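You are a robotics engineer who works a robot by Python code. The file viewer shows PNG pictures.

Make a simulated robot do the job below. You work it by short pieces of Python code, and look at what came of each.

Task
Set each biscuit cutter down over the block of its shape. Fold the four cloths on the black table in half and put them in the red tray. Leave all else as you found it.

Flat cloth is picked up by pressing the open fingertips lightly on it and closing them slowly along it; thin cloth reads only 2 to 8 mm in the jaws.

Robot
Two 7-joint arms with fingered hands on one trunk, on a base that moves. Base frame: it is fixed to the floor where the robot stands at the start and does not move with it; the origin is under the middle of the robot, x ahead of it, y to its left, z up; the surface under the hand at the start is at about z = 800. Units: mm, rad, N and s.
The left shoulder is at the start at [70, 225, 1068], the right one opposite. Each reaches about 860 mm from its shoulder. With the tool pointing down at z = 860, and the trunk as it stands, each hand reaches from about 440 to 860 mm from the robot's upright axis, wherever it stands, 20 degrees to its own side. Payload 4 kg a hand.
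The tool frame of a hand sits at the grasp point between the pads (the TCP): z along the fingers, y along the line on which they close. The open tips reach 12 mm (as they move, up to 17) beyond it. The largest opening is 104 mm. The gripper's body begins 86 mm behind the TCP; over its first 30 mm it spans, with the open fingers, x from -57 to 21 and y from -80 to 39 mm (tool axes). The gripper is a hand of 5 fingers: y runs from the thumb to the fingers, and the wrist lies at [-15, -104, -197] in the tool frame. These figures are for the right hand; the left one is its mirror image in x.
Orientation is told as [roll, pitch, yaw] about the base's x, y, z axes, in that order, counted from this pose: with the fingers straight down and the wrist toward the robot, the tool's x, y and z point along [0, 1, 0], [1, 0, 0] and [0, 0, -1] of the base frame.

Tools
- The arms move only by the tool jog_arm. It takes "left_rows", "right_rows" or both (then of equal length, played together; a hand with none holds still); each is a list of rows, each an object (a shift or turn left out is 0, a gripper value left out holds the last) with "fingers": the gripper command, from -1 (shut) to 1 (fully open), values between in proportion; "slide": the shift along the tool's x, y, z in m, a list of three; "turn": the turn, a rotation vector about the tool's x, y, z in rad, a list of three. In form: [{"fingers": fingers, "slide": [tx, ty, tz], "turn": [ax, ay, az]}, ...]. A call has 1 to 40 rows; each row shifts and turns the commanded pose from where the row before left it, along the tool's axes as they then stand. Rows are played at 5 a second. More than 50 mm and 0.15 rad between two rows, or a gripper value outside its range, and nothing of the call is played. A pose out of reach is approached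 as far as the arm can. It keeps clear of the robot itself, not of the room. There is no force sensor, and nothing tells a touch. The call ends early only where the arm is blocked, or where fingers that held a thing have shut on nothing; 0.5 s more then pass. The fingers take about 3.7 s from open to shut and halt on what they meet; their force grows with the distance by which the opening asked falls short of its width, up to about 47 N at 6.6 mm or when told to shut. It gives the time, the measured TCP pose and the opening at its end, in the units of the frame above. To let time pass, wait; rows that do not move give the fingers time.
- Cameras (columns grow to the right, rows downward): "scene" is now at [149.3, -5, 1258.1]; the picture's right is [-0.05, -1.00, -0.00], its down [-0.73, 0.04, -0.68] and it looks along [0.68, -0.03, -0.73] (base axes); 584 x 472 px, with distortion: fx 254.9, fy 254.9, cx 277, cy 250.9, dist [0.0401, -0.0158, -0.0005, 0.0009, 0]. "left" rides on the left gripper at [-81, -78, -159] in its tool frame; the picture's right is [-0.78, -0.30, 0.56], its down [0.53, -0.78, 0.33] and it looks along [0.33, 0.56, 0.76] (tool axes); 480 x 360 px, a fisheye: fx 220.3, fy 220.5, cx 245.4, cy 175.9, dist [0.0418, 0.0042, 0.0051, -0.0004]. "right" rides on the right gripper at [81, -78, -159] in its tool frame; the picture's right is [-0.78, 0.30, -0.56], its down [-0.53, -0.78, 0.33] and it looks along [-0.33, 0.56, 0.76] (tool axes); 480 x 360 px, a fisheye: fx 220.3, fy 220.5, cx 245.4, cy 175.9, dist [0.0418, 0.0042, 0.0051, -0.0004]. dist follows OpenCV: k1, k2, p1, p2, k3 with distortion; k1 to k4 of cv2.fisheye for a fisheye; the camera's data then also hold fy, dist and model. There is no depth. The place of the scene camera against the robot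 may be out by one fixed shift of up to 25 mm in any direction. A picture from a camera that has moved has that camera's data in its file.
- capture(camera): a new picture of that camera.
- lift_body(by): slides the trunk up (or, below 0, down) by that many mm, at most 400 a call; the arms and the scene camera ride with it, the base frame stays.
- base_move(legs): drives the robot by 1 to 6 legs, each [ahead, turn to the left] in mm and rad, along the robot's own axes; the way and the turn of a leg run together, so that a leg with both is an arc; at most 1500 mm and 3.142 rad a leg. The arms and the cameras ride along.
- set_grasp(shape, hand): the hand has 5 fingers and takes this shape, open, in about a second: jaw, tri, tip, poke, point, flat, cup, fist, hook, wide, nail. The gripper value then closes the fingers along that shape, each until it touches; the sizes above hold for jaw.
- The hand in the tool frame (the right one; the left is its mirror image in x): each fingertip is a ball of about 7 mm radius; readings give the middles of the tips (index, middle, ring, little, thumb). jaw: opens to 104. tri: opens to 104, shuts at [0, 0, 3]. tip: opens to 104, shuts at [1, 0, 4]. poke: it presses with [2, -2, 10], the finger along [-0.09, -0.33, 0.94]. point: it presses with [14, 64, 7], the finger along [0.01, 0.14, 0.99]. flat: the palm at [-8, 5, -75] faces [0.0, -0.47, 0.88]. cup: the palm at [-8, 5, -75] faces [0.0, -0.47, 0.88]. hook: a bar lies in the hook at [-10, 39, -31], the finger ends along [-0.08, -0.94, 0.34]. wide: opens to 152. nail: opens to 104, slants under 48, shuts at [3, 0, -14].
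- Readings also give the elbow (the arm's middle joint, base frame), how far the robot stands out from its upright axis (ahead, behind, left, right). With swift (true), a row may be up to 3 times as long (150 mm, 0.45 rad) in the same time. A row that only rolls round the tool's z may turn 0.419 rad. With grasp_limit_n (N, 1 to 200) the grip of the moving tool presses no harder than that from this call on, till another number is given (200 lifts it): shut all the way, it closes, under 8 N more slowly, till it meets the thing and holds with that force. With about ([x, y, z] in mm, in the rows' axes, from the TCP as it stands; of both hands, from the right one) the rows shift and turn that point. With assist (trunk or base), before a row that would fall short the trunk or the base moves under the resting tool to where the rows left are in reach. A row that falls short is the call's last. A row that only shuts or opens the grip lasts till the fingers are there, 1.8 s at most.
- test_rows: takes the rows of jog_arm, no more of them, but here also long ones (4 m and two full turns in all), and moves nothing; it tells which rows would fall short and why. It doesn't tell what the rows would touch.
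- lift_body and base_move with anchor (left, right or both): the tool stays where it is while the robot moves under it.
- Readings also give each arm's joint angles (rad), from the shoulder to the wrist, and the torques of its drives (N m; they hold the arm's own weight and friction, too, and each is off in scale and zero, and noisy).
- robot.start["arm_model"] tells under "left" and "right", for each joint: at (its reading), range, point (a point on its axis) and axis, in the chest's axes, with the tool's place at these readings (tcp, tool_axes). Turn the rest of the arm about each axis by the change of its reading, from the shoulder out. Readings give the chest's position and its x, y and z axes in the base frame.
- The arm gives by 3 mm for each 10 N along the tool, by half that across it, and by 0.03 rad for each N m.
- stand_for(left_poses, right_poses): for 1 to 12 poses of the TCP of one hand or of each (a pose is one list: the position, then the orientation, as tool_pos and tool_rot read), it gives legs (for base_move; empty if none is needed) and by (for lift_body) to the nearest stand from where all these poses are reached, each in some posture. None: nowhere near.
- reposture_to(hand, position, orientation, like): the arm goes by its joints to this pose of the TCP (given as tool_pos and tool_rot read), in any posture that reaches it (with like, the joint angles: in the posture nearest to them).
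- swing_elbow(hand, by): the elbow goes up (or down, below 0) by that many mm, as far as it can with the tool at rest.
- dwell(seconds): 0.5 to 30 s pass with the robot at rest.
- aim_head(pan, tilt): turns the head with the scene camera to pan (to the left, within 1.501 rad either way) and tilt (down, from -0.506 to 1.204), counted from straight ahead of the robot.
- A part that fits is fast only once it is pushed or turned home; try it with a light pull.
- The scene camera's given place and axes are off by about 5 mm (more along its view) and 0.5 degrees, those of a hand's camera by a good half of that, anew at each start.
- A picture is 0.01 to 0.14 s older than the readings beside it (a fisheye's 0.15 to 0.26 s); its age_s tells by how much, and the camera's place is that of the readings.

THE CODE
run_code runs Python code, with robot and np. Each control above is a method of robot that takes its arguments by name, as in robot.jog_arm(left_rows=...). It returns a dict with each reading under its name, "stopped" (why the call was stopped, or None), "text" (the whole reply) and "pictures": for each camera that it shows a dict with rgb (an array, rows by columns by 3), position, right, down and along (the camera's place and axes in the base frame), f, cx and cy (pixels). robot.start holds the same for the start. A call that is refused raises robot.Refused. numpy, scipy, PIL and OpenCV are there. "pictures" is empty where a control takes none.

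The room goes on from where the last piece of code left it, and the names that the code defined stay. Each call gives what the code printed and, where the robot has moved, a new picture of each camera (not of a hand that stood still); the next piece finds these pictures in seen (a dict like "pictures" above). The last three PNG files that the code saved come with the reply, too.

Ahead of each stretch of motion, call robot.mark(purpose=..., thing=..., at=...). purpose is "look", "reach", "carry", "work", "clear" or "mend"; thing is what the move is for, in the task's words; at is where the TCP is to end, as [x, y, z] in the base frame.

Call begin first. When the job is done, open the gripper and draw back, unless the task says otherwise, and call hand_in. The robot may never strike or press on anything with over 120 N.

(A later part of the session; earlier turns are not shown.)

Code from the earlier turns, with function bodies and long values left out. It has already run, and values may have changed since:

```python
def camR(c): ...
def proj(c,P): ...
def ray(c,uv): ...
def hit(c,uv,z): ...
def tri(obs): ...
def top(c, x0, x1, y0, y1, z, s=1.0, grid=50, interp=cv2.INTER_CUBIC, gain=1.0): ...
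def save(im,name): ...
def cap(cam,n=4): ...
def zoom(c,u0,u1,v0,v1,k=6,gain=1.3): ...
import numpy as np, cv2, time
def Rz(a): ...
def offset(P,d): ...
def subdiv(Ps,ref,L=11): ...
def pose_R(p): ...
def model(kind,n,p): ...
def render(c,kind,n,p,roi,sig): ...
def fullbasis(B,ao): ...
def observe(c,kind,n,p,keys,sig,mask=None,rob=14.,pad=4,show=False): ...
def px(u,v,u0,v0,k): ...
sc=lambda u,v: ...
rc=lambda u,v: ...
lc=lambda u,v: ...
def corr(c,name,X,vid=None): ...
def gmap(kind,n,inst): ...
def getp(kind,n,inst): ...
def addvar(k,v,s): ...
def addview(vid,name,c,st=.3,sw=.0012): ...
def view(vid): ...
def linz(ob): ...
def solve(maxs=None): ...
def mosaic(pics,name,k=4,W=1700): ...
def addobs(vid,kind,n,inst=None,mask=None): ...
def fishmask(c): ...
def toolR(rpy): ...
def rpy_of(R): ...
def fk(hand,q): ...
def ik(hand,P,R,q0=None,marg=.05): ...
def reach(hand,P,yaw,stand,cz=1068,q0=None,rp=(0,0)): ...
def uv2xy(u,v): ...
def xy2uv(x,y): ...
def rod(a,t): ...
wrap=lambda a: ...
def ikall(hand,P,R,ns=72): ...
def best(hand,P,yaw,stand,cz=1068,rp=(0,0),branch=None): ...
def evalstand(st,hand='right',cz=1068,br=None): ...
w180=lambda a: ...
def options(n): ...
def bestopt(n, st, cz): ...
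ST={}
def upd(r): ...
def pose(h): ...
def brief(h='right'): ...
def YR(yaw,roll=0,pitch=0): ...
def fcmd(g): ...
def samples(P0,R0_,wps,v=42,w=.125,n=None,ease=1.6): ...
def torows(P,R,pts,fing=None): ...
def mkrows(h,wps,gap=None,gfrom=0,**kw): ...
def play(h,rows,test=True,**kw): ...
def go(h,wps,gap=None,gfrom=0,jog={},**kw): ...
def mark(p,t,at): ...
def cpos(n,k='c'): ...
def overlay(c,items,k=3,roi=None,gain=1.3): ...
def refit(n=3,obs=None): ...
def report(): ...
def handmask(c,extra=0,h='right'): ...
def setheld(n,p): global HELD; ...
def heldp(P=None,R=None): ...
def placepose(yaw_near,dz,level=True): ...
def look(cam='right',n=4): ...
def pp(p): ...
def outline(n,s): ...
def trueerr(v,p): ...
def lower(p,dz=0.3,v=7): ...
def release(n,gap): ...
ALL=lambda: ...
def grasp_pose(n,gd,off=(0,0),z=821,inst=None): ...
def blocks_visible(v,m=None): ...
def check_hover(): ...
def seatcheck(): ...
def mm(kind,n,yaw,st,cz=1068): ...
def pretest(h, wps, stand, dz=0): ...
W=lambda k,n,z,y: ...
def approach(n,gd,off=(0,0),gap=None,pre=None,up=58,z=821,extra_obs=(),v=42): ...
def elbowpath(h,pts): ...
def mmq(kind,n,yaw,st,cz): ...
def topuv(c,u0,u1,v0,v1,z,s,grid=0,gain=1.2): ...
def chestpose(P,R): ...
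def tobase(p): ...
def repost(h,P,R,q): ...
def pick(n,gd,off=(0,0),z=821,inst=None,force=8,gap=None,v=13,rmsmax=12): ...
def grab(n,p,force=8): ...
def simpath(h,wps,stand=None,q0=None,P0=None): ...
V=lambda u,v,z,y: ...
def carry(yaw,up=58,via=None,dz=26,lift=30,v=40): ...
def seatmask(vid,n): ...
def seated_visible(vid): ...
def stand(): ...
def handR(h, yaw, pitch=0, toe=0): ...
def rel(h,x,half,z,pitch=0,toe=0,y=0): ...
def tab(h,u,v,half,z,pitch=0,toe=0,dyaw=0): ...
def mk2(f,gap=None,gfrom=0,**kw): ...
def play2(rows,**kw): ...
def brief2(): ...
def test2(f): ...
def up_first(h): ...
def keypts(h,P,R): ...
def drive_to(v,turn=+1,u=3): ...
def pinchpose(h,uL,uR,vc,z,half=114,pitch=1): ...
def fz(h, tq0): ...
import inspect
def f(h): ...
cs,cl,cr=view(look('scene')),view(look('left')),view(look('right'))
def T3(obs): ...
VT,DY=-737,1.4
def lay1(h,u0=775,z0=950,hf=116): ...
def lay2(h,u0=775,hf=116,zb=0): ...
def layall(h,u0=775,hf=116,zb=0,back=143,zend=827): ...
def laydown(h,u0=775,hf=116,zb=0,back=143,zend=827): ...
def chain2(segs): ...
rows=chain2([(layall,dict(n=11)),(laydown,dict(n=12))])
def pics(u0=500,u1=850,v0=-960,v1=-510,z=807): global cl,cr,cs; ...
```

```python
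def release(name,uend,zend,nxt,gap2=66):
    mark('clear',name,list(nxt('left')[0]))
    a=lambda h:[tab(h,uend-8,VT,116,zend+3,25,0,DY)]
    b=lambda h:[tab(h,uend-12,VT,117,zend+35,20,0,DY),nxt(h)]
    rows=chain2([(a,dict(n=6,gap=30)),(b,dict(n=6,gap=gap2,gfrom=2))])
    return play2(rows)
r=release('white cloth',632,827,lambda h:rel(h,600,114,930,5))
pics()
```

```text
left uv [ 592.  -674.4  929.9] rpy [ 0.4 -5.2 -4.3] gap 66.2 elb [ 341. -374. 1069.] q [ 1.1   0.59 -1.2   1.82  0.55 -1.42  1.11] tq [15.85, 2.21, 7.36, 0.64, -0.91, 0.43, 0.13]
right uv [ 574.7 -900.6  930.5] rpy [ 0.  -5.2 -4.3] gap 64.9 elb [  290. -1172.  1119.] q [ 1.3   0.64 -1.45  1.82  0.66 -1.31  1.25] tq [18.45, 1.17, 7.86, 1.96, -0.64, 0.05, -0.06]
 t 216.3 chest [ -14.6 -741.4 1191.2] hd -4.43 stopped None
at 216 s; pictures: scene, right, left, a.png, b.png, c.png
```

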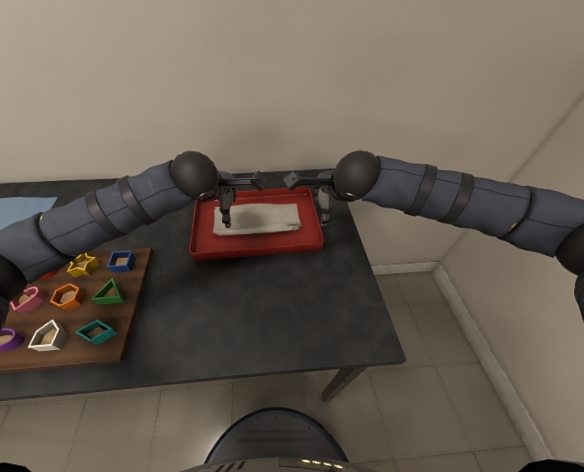

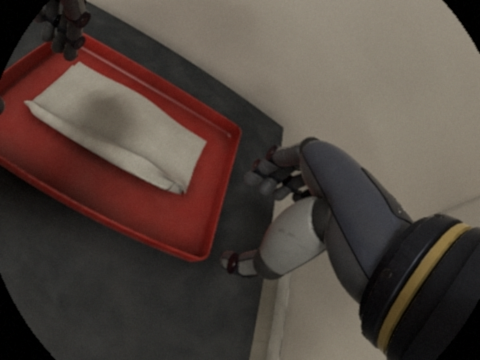

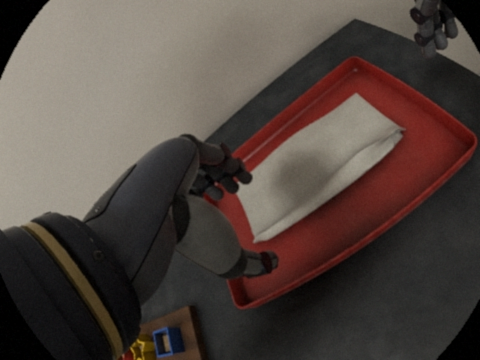

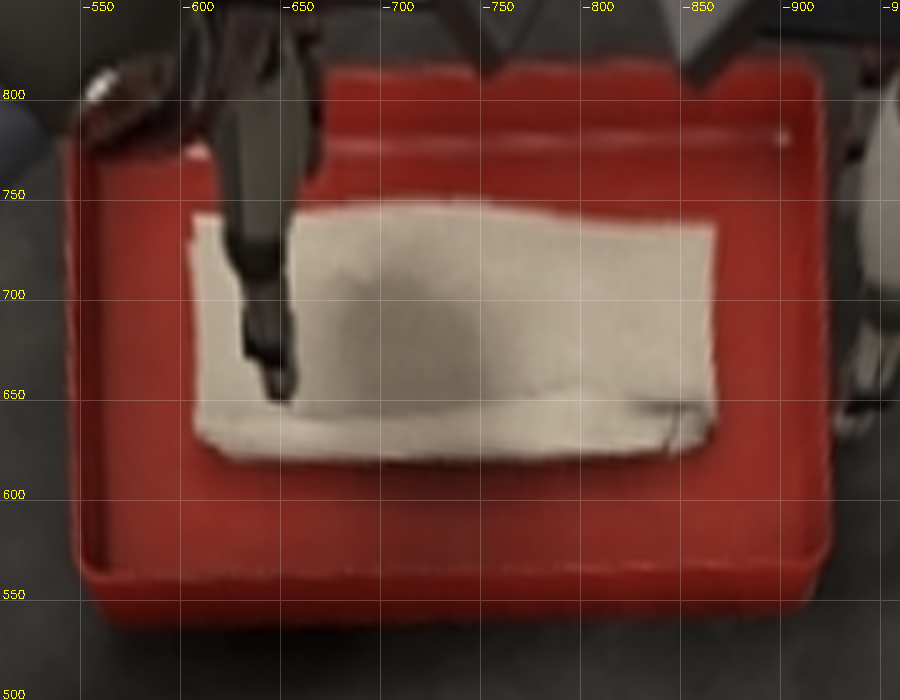

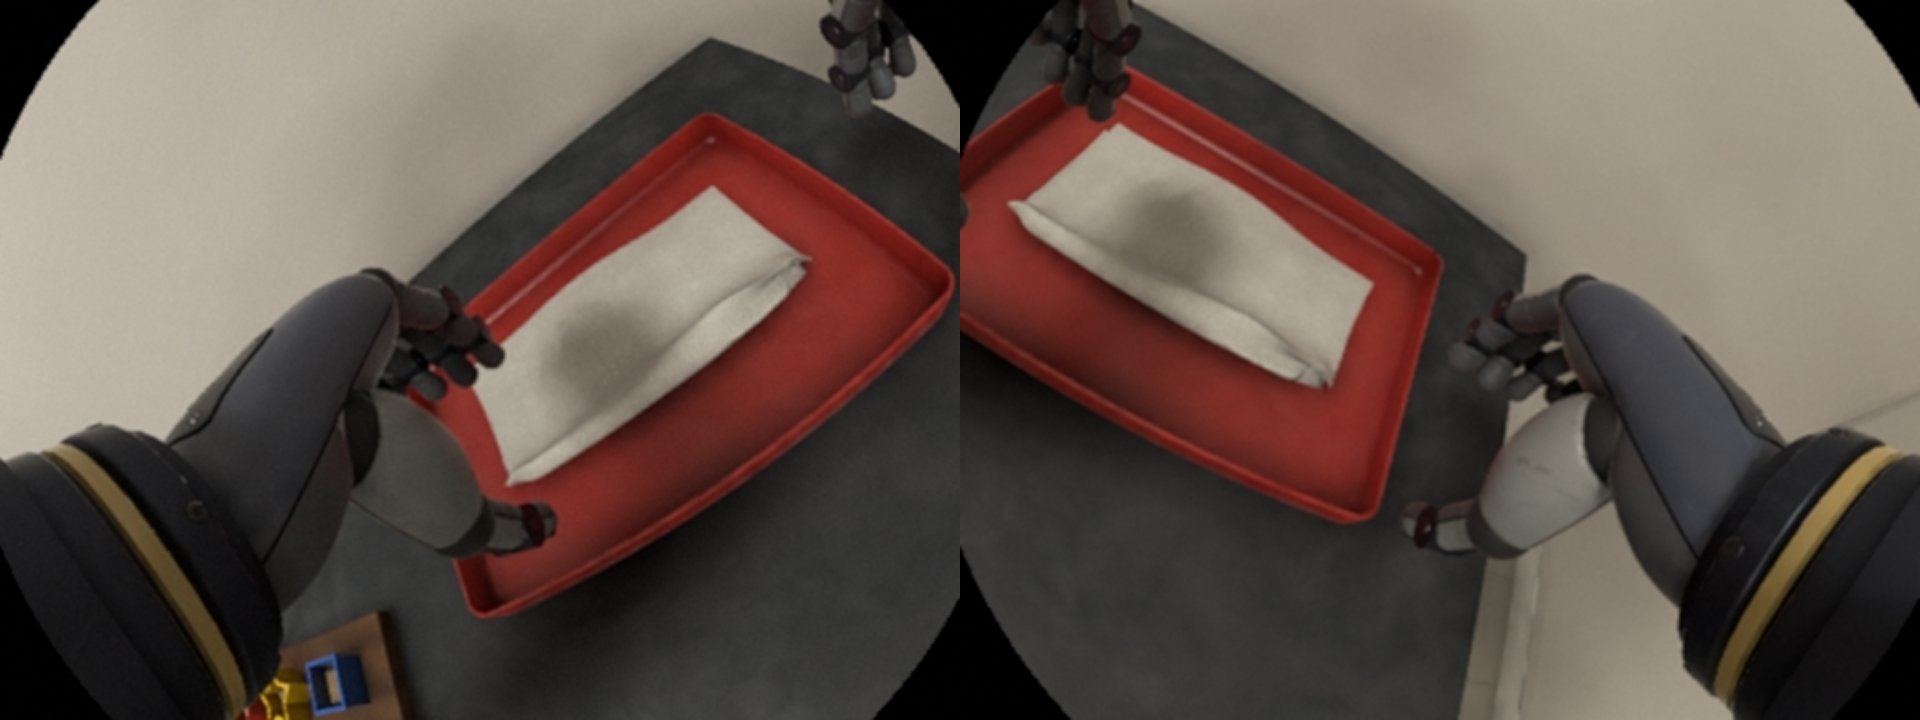

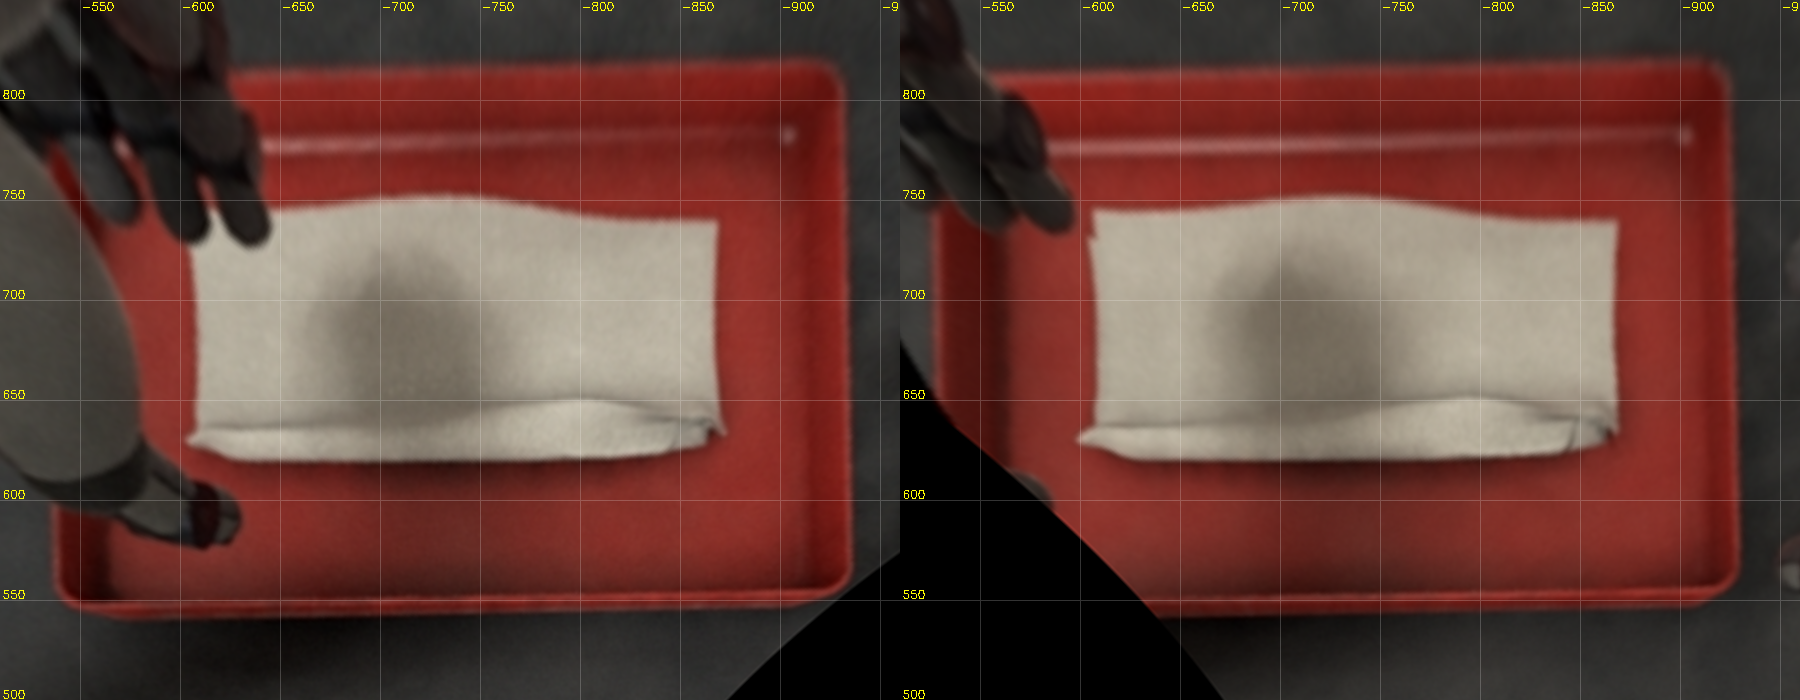

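```python
def drive(v,turn,u=12,c1=1.5,c2=1.3):
    legs=drive_to(v,turn=turn,u=u); legs[0][1]+=np.radians(c1); legs[2][1]+=np.radians(c2-c1*0)
    legs=[[float(a),float(b)] for a,b in legs]; print(legs)
    r=robot.base_move(legs=legs); upd(r); brief2(); return r
mark('reach','blue cloth',list(tab('left',612,32,114,930)[0]))
r=drive(32,+1)
pics(530,890,-150,230,803)
```

```text
[[0.0, 1.6399781964581652], [773.8493234446535, 0.0], [0.0, -1.5137363750304746]]
left uv [579.4 174.6 929.6] rpy [ 0.4 -5.2  2.2] gap 66.2 elb [ 295.  444. 1068.] q [ 1.1   0.59 -1.19  1.81  0.55 -1.42  1.1 ] tq [15.53, 2.14, 7.33, 0.65, -0.82, 0.39, 0.06]
right uv [586.9 -52.6 929.8] rpy [ 0.  -5.2  2.2] gap 64.9 elb [ 335. -355. 1118.] q [ 1.29  0.64 -1.45  1.82  0.65 -1.31  1.25] tq [17.55, 1.97, 8.16, 2.15, -0.74, 0.25, -0.11]
 t 228.4 chest [ -16.1   39.4 1191.2] hd 2.09 stopped None
at 228 s; pictures: scene, right, left, a.png, b.png, c.png
```

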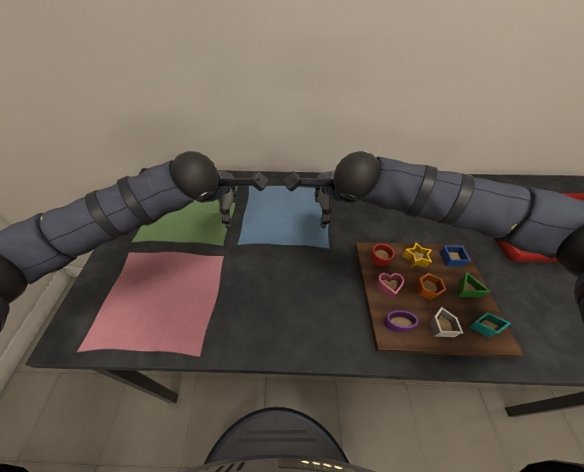

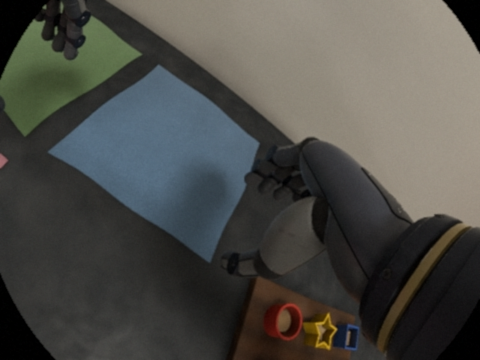

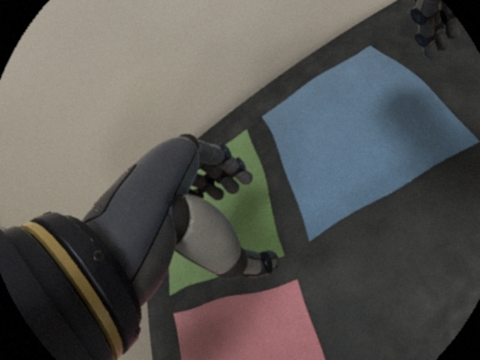

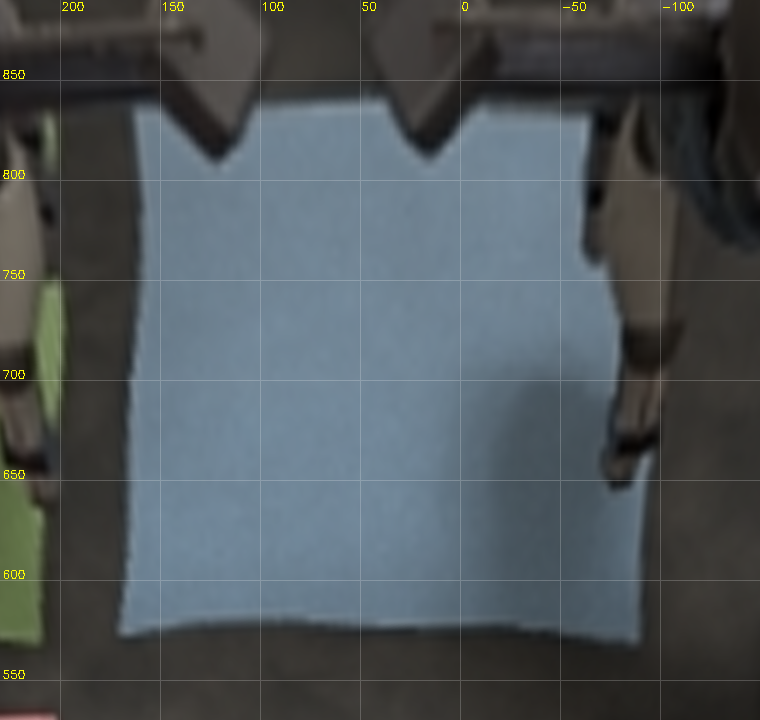

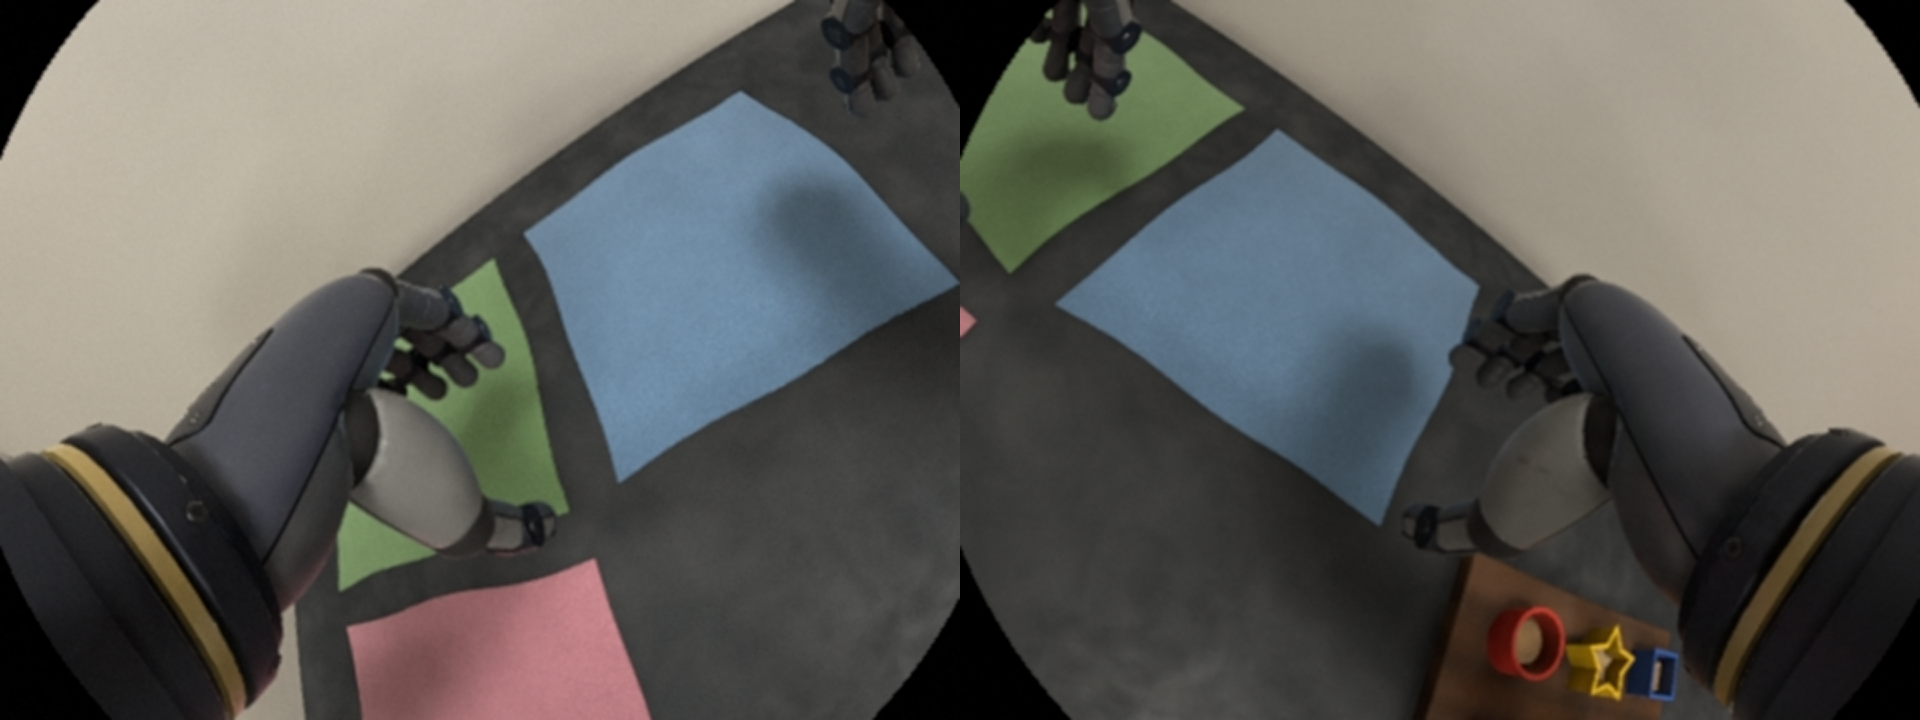

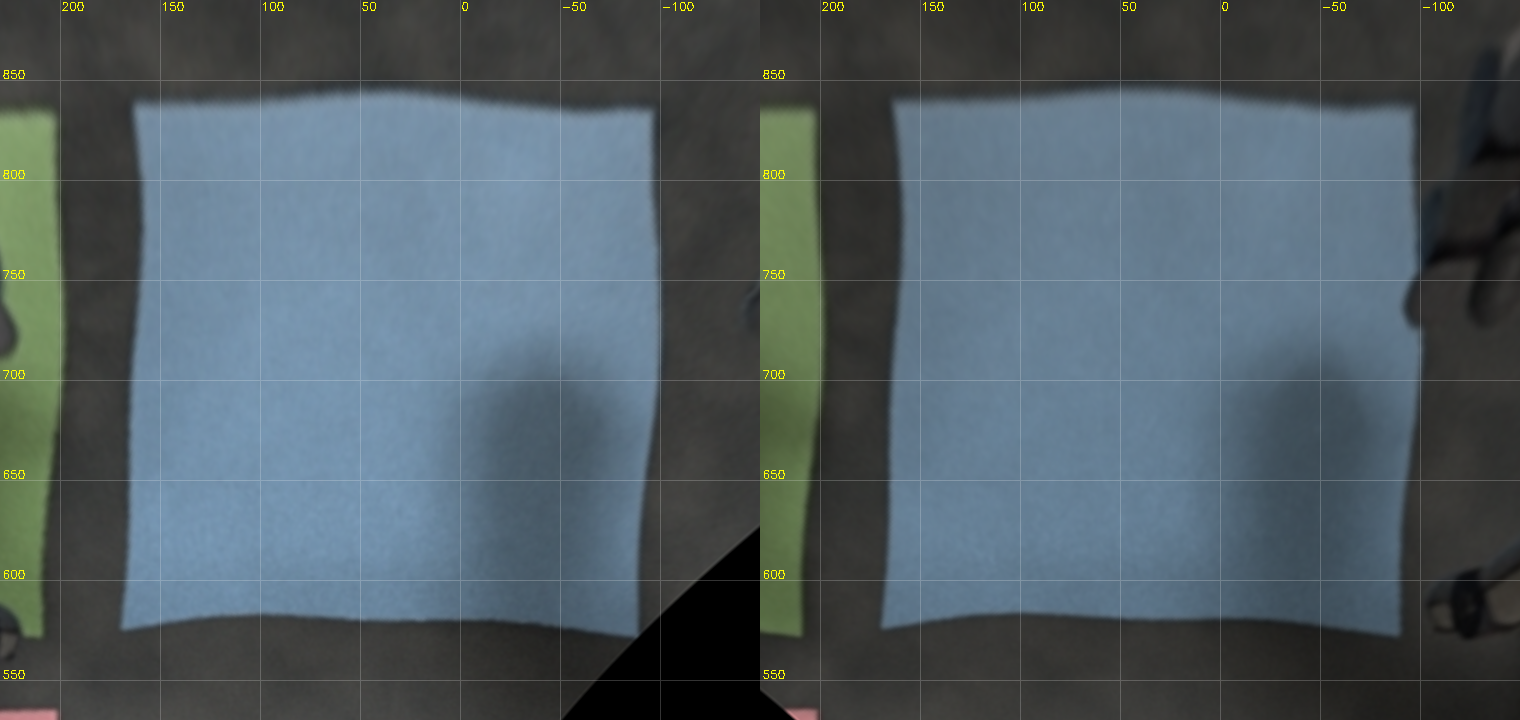

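```python
def press(name,uL,uR,vc,half=112,zs={'left':809,'right':809.7},n=8):
    mark('reach',name,list(pinchpose('left',uL,uR,vc,zs['left'],half=half)[0]))
    rows=chain2([(lambda h:[pinchpose(h,uL-3,uR-3,vc,850,half=half),pinchpose(h,uL,uR,vc,820,half=half)],dict(n=n)),
                 (lambda h:[pinchpose(h,uL,uR,vc,zs[h],half=half)],dict(n=3))])
    print([round(np.linalg.norm(x['slide'])*1000) for x in rows['right_rows']])
    return play2(rows)
r=press('blue cloth',712,709,32)
print(ST['left_fingertips'],ST['right_fingertips'])
pics(530,890,-150,230,803)
```

```text
[12, 27, 27, 27, 27, 27, 27, 12, 2, 6, 2]
left uv [711.9 143.7 812.8] rpy [-0.  -1.2 -0.8] gap 66.0 elb [ 341.  317. 1052.] q [ 1.11  0.18 -1.23  0.86  0.63 -0.92  0.75] tq [16.94, -0.06, 4.22, 0.41, -0.23, 0.15, -0.06]
right uv [708.6 -79.6 813. ] rpy [-0.1 -1.  -0.8] gap 64.9 elb [ 359. -273. 1076.] q [ 1.18  0.37 -1.45  1.02  0.74 -0.91  0.95] tq [18.31, 0.75, 5.36, 1.98, -0.07, 0.19, -0.11]
 t 230.8 chest [ -17.8   38.7 1192.2] hd 2.12 stopped None
[[-5.7, 40.2, 4.2], [11.2, 40.7, 3.7], [27.9, 40.1, 1.2], [43.1, 42.8, -12.4], [-0.1, -41.6, 3.0]] [[6.4, 40.8, 4.1], [-10.9, 40.3, 3.8], [-28.4, 40.1, 0.5], [-42.9, 42.0, -11.9], [0.3, -41.3, 3.1]]
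at 231 s; pictures: scene, right, left, a.png, b.png, c.png
```

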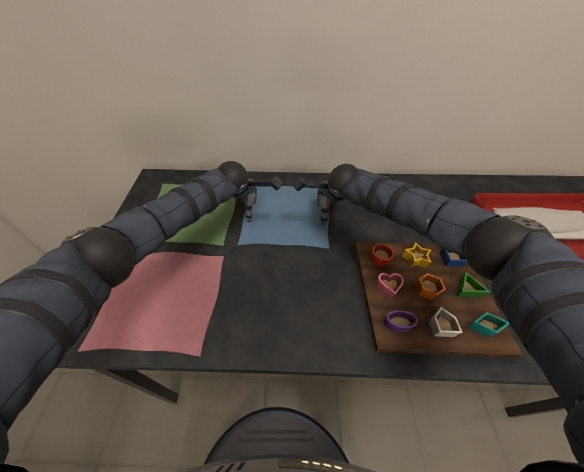

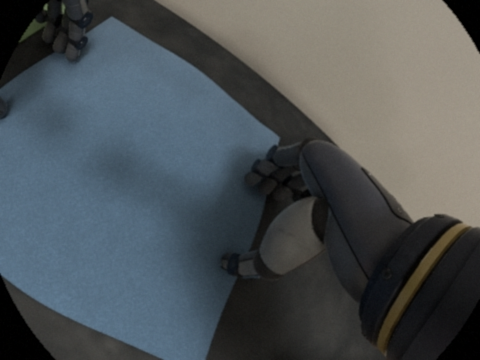

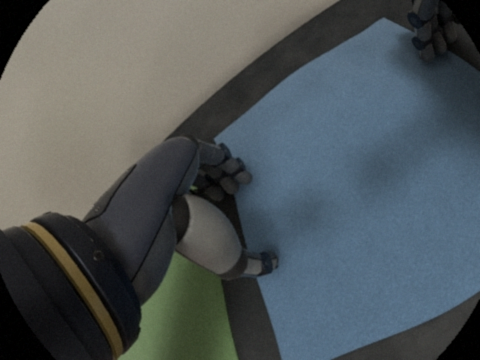

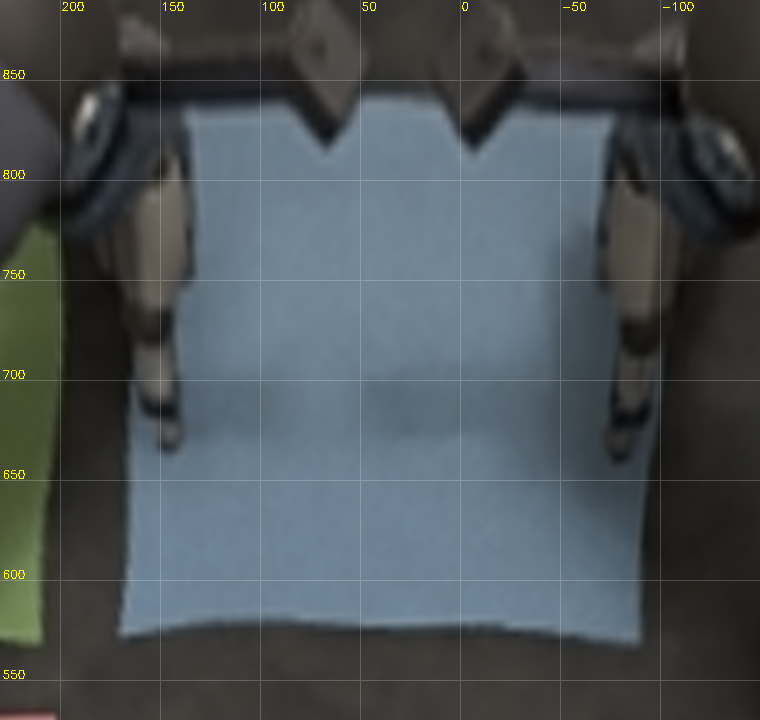

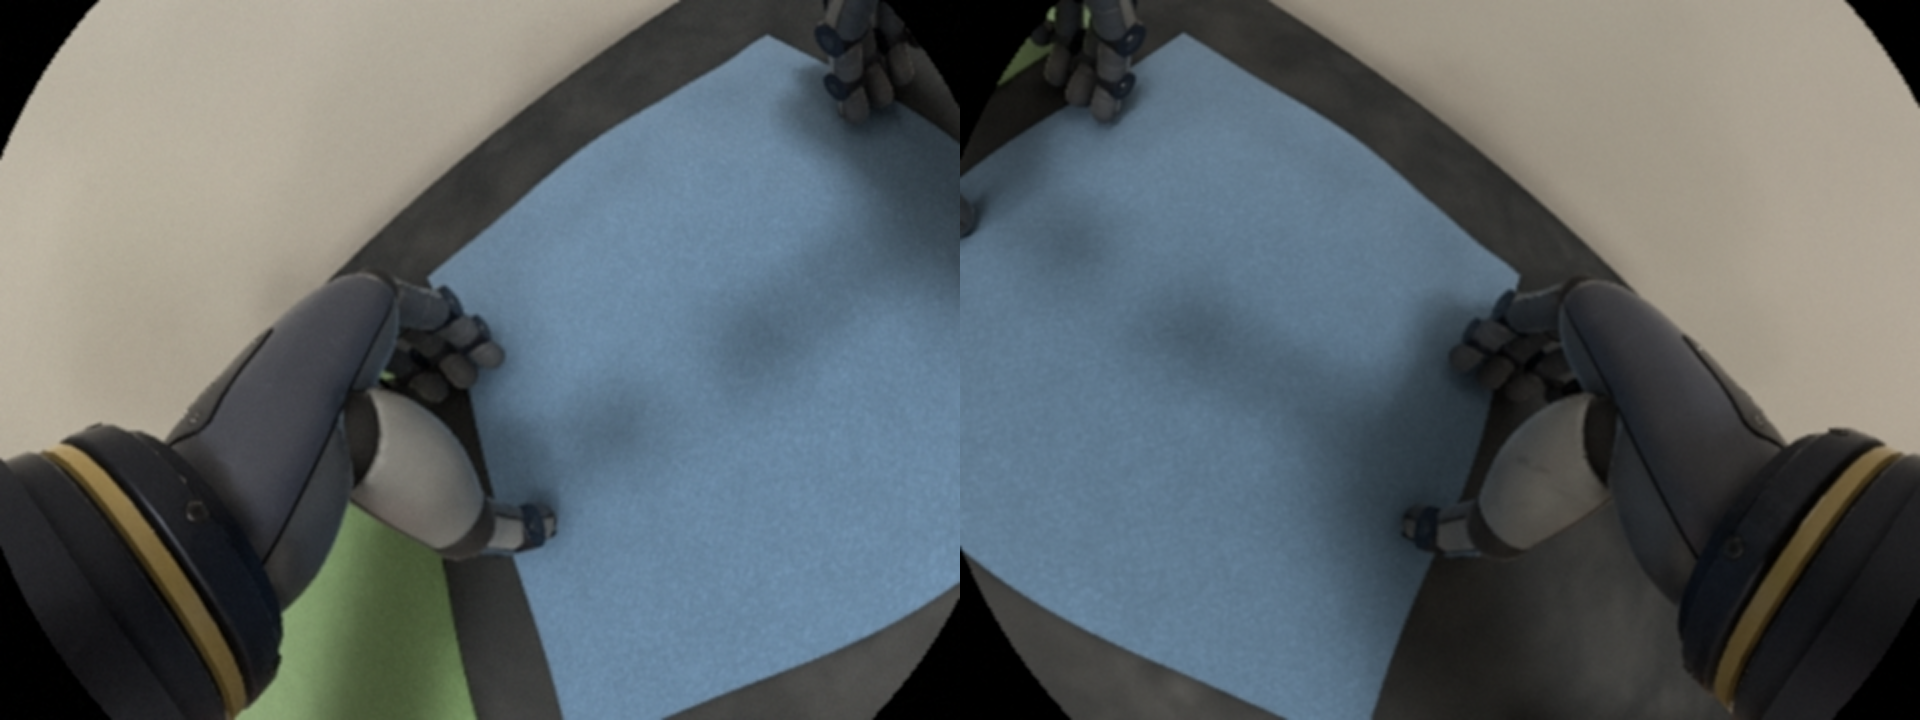

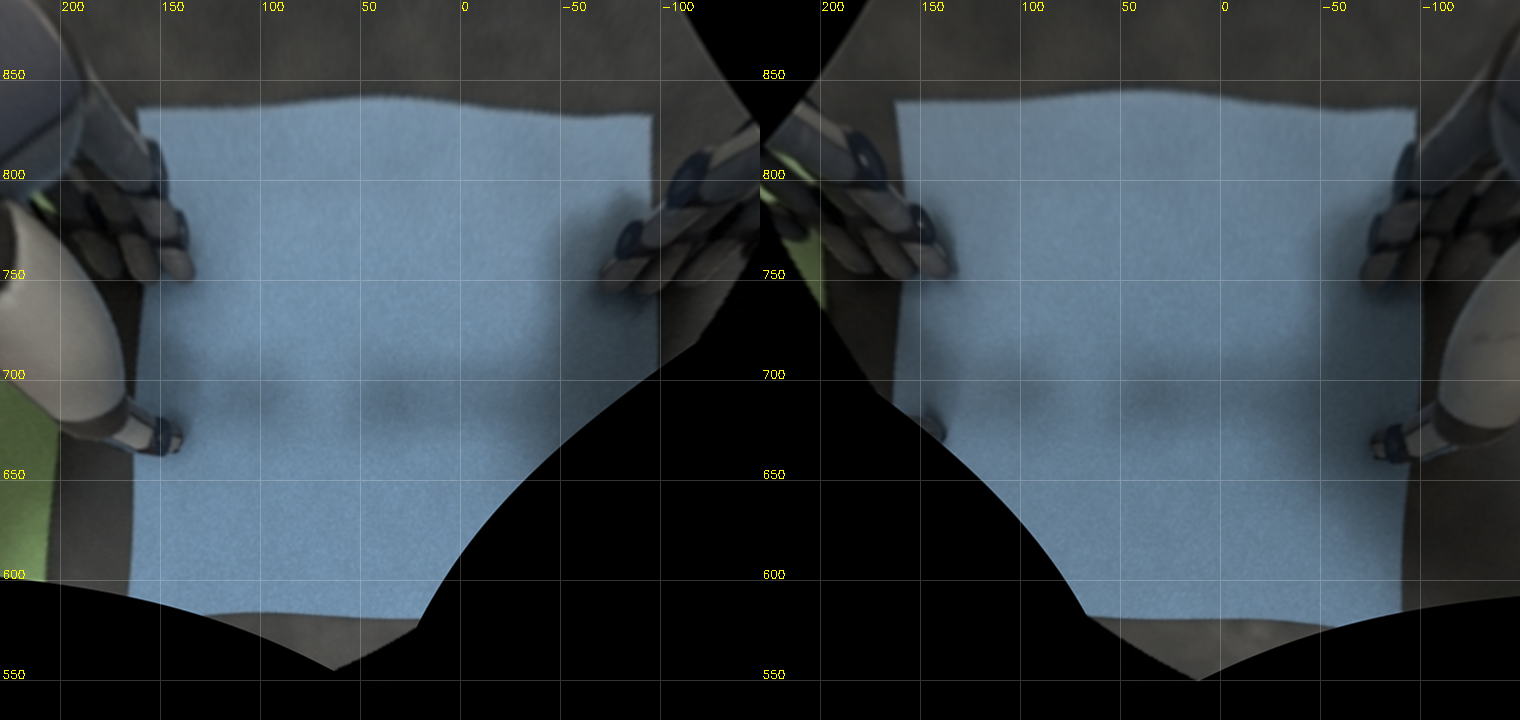

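```python
def shut():
    rows={k:[{'fingers':-1}]+[{}]*6 for k in ('left_rows','right_rows')}
    r=play2(rows); print(ST['left_fingertips'],ST['right_fingertips']); return r
r=shut()
pics(530,890,-150,230,803)
```

```text
left uv [713.  142.1 814.5] rpy [-0.  -1.5 -0.9] gap 0.0 elb [ 341.  317. 1052.] q [ 1.11  0.18 -1.22  0.86  0.62 -0.92  0.75] tq [17.6, 0.94, 3.85, 1.1, -0.39, 0.19, 0.03]
right uv [710.9 -80.2 814.9] rpy [-0.1 -1.4 -0.7] gap 0.0 elb [ 358. -274. 1076.] q [ 1.19  0.37 -1.45  1.03  0.73 -0.91  0.95] tq [18.48, 0.91, 5.44, 2.14, -0.14, 0.13, -0.04]
 t 234.5 chest [ -16.9   38.7 1191.9] hd 2.13 stopped stopped in row 1 (right hand): the held thing left the tool; the commanded pose is now the measured one
[[-5.8, -3.0, 1.5], [10.8, -2.7, 2.7], [27.9, 0.2, 0.9], [43.7, 1.7, -11.9], [0.7, -7.5, -0.9]] [[6.1, 1.6, 4.1], [-11.0, 4.6, 5.2], [-28.5, -0.3, 0.3], [-43.0, 0.2, -12.2], [-3.3, -2.5, 3.1]]
at 236 s; pictures: scene, right, left, a.png, b.png, c.png
```

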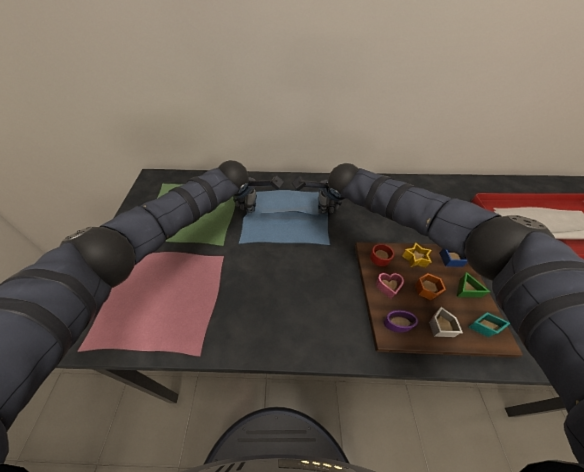

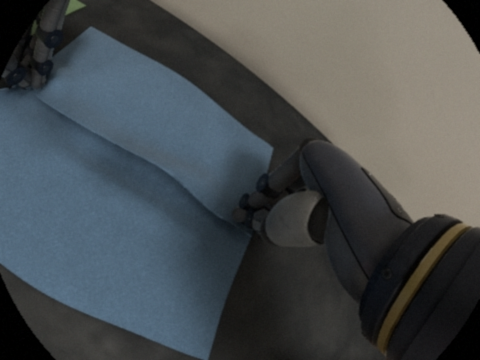

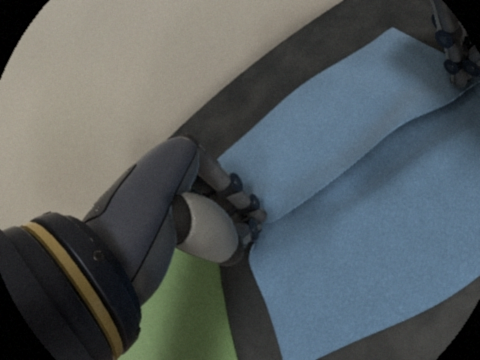

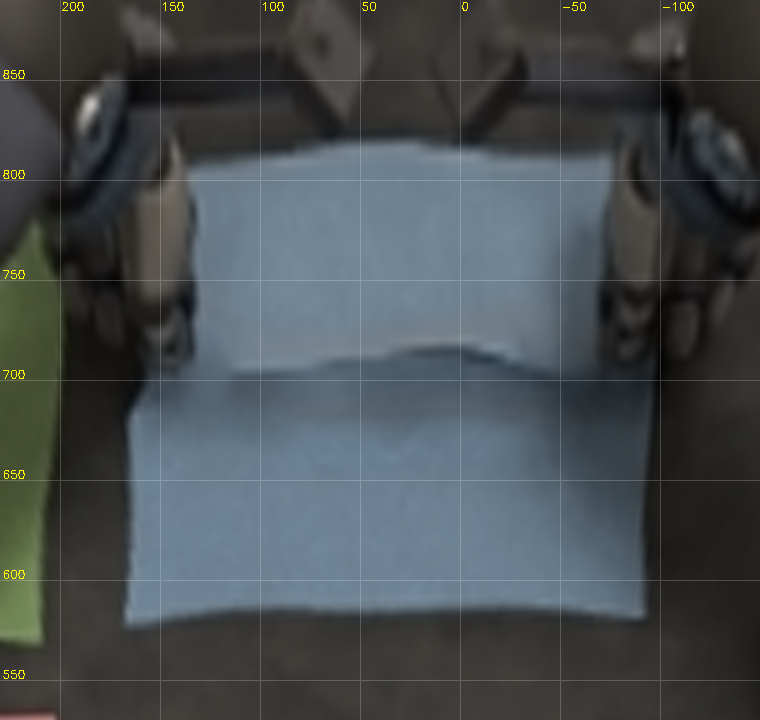

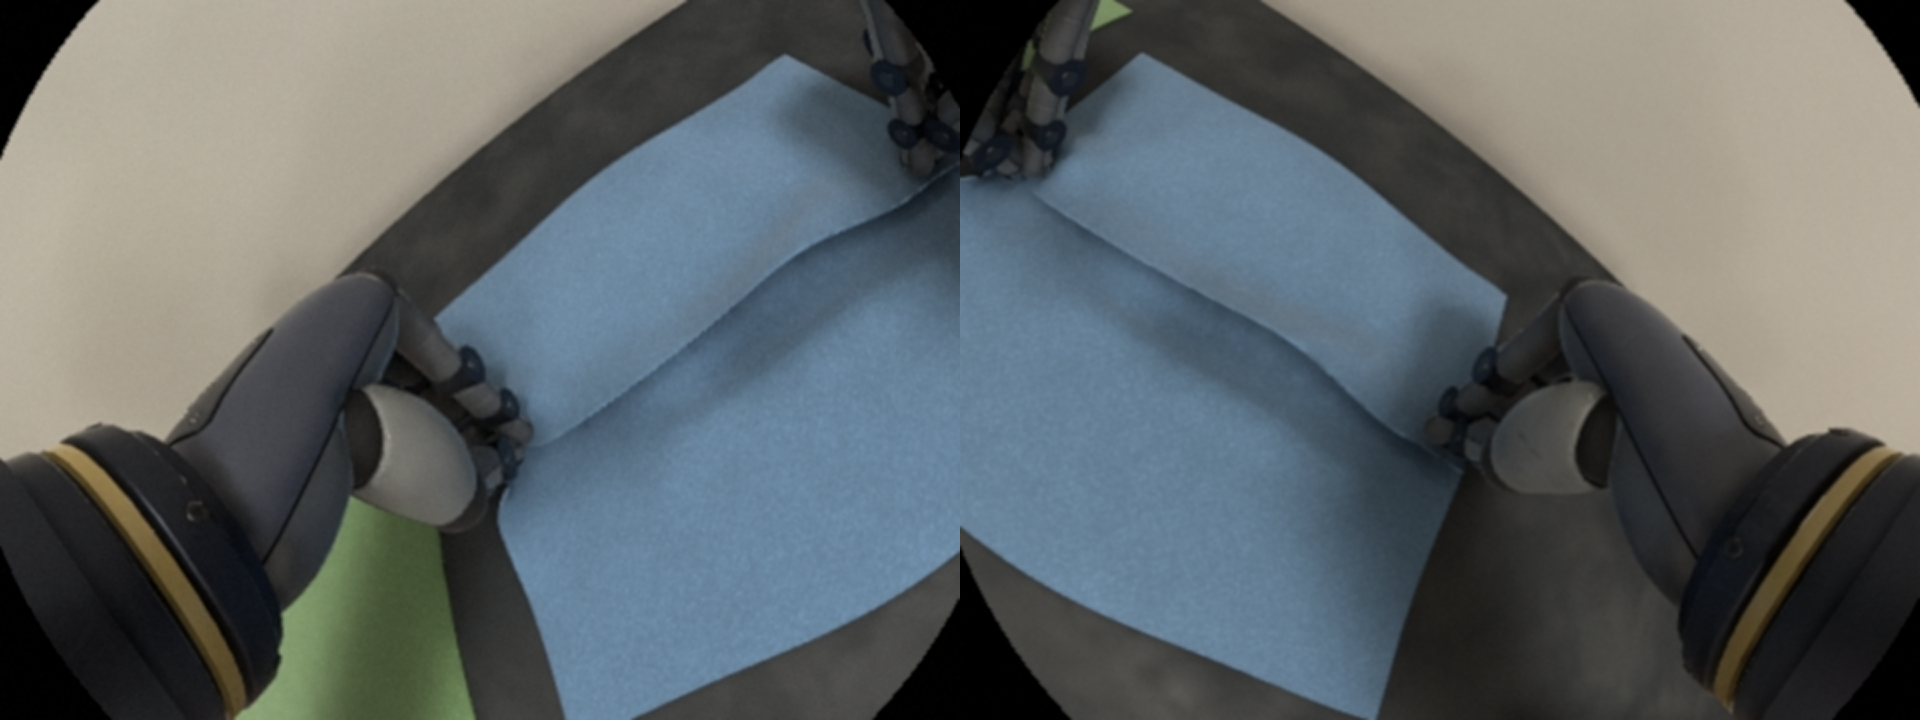

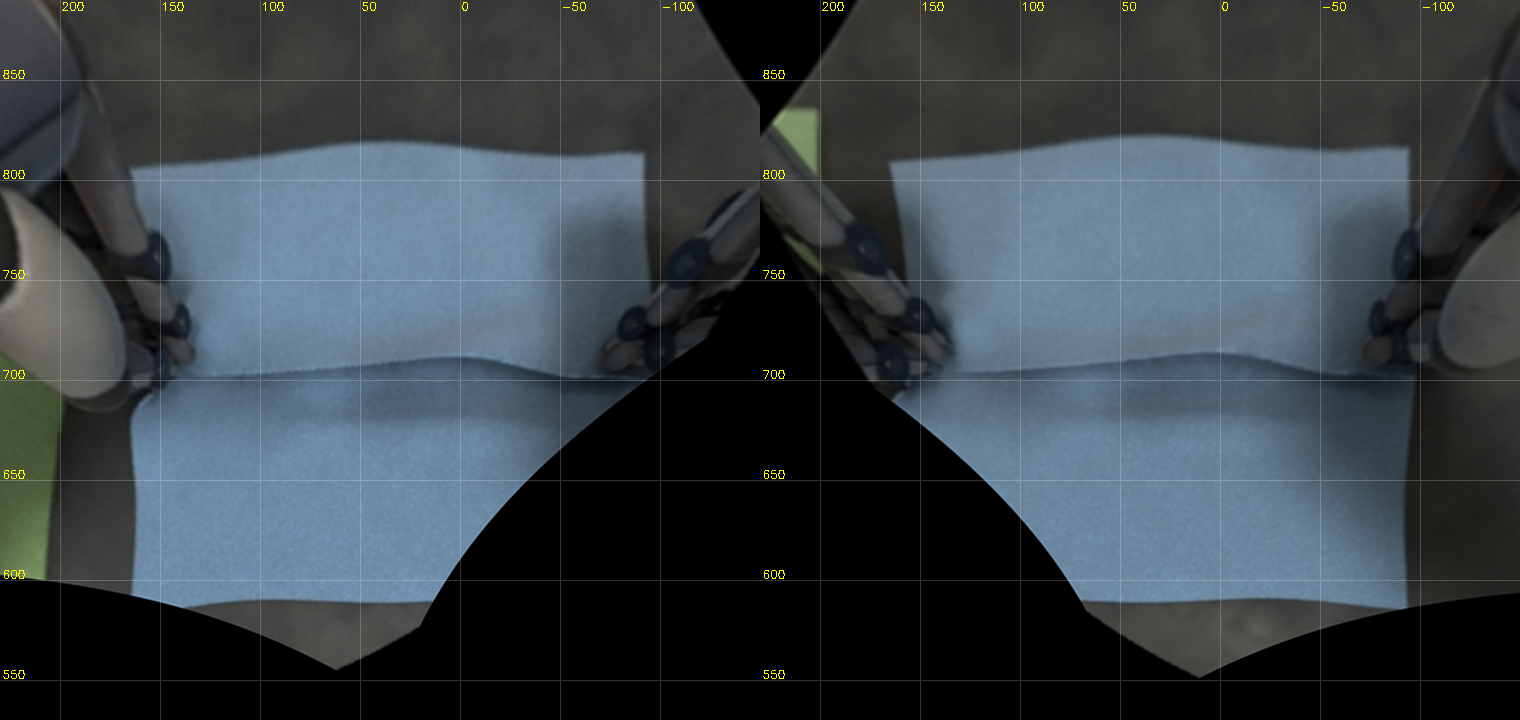

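```python
mark('mend','blue cloth',list(pinchpose('left',713,711,32,811,half=112)[0]))
rows=chain2([(lambda h:[pinchpose(h,713,711,32,811,half=112,pitch=0.3)],dict(n=2,gap=76))])
for k in rows: rows[k]+=[{}]*12
r=play2(rows); print(ST['left_fingertips'],ST['right_fingertips'])
pics(530,890,-150,230,803)
```

```text
left uv [713.3 144.5 812.4] rpy [-0.2 -0.5 -0.5] gap 53.5 elb [ 341.  315. 1053.] q [ 1.11  0.17 -1.22  0.84  0.64 -0.93  0.74] tq [16.29, 0.3, 3.55, 0.21, -0.15, -0.11, 0.0]
right uv [711.5 -79.2 812.7] rpy [-0.2 -0.6 -0.6] gap 30.8 elb [ 360. -269. 1076.] q [ 1.19  0.36 -1.44  1.    0.75 -0.91  0.92] tq [16.36, 1.48, 4.09, 1.88, 0.29, -0.62, -0.19]
 t 240.0 chest [ -17.2   38.9 1192. ] hd 2.12 stopped None
[[-6.2, 30.5, 4.6], [10.7, 37.1, 4.3], [27.8, 28.3, 0.2], [43.0, 29.9, -11.9], [0.1, -35.8, 2.9]] [[5.5, 18.1, 4.4], [-11.4, 27.3, 4.2], [-26.8, 16.7, -0.1], [-43.3, 19.2, -11.6], [1.7, -19.5, 1.9]]
at 240 s; pictures: scene, right, left, a.png, b.png, c.png
```

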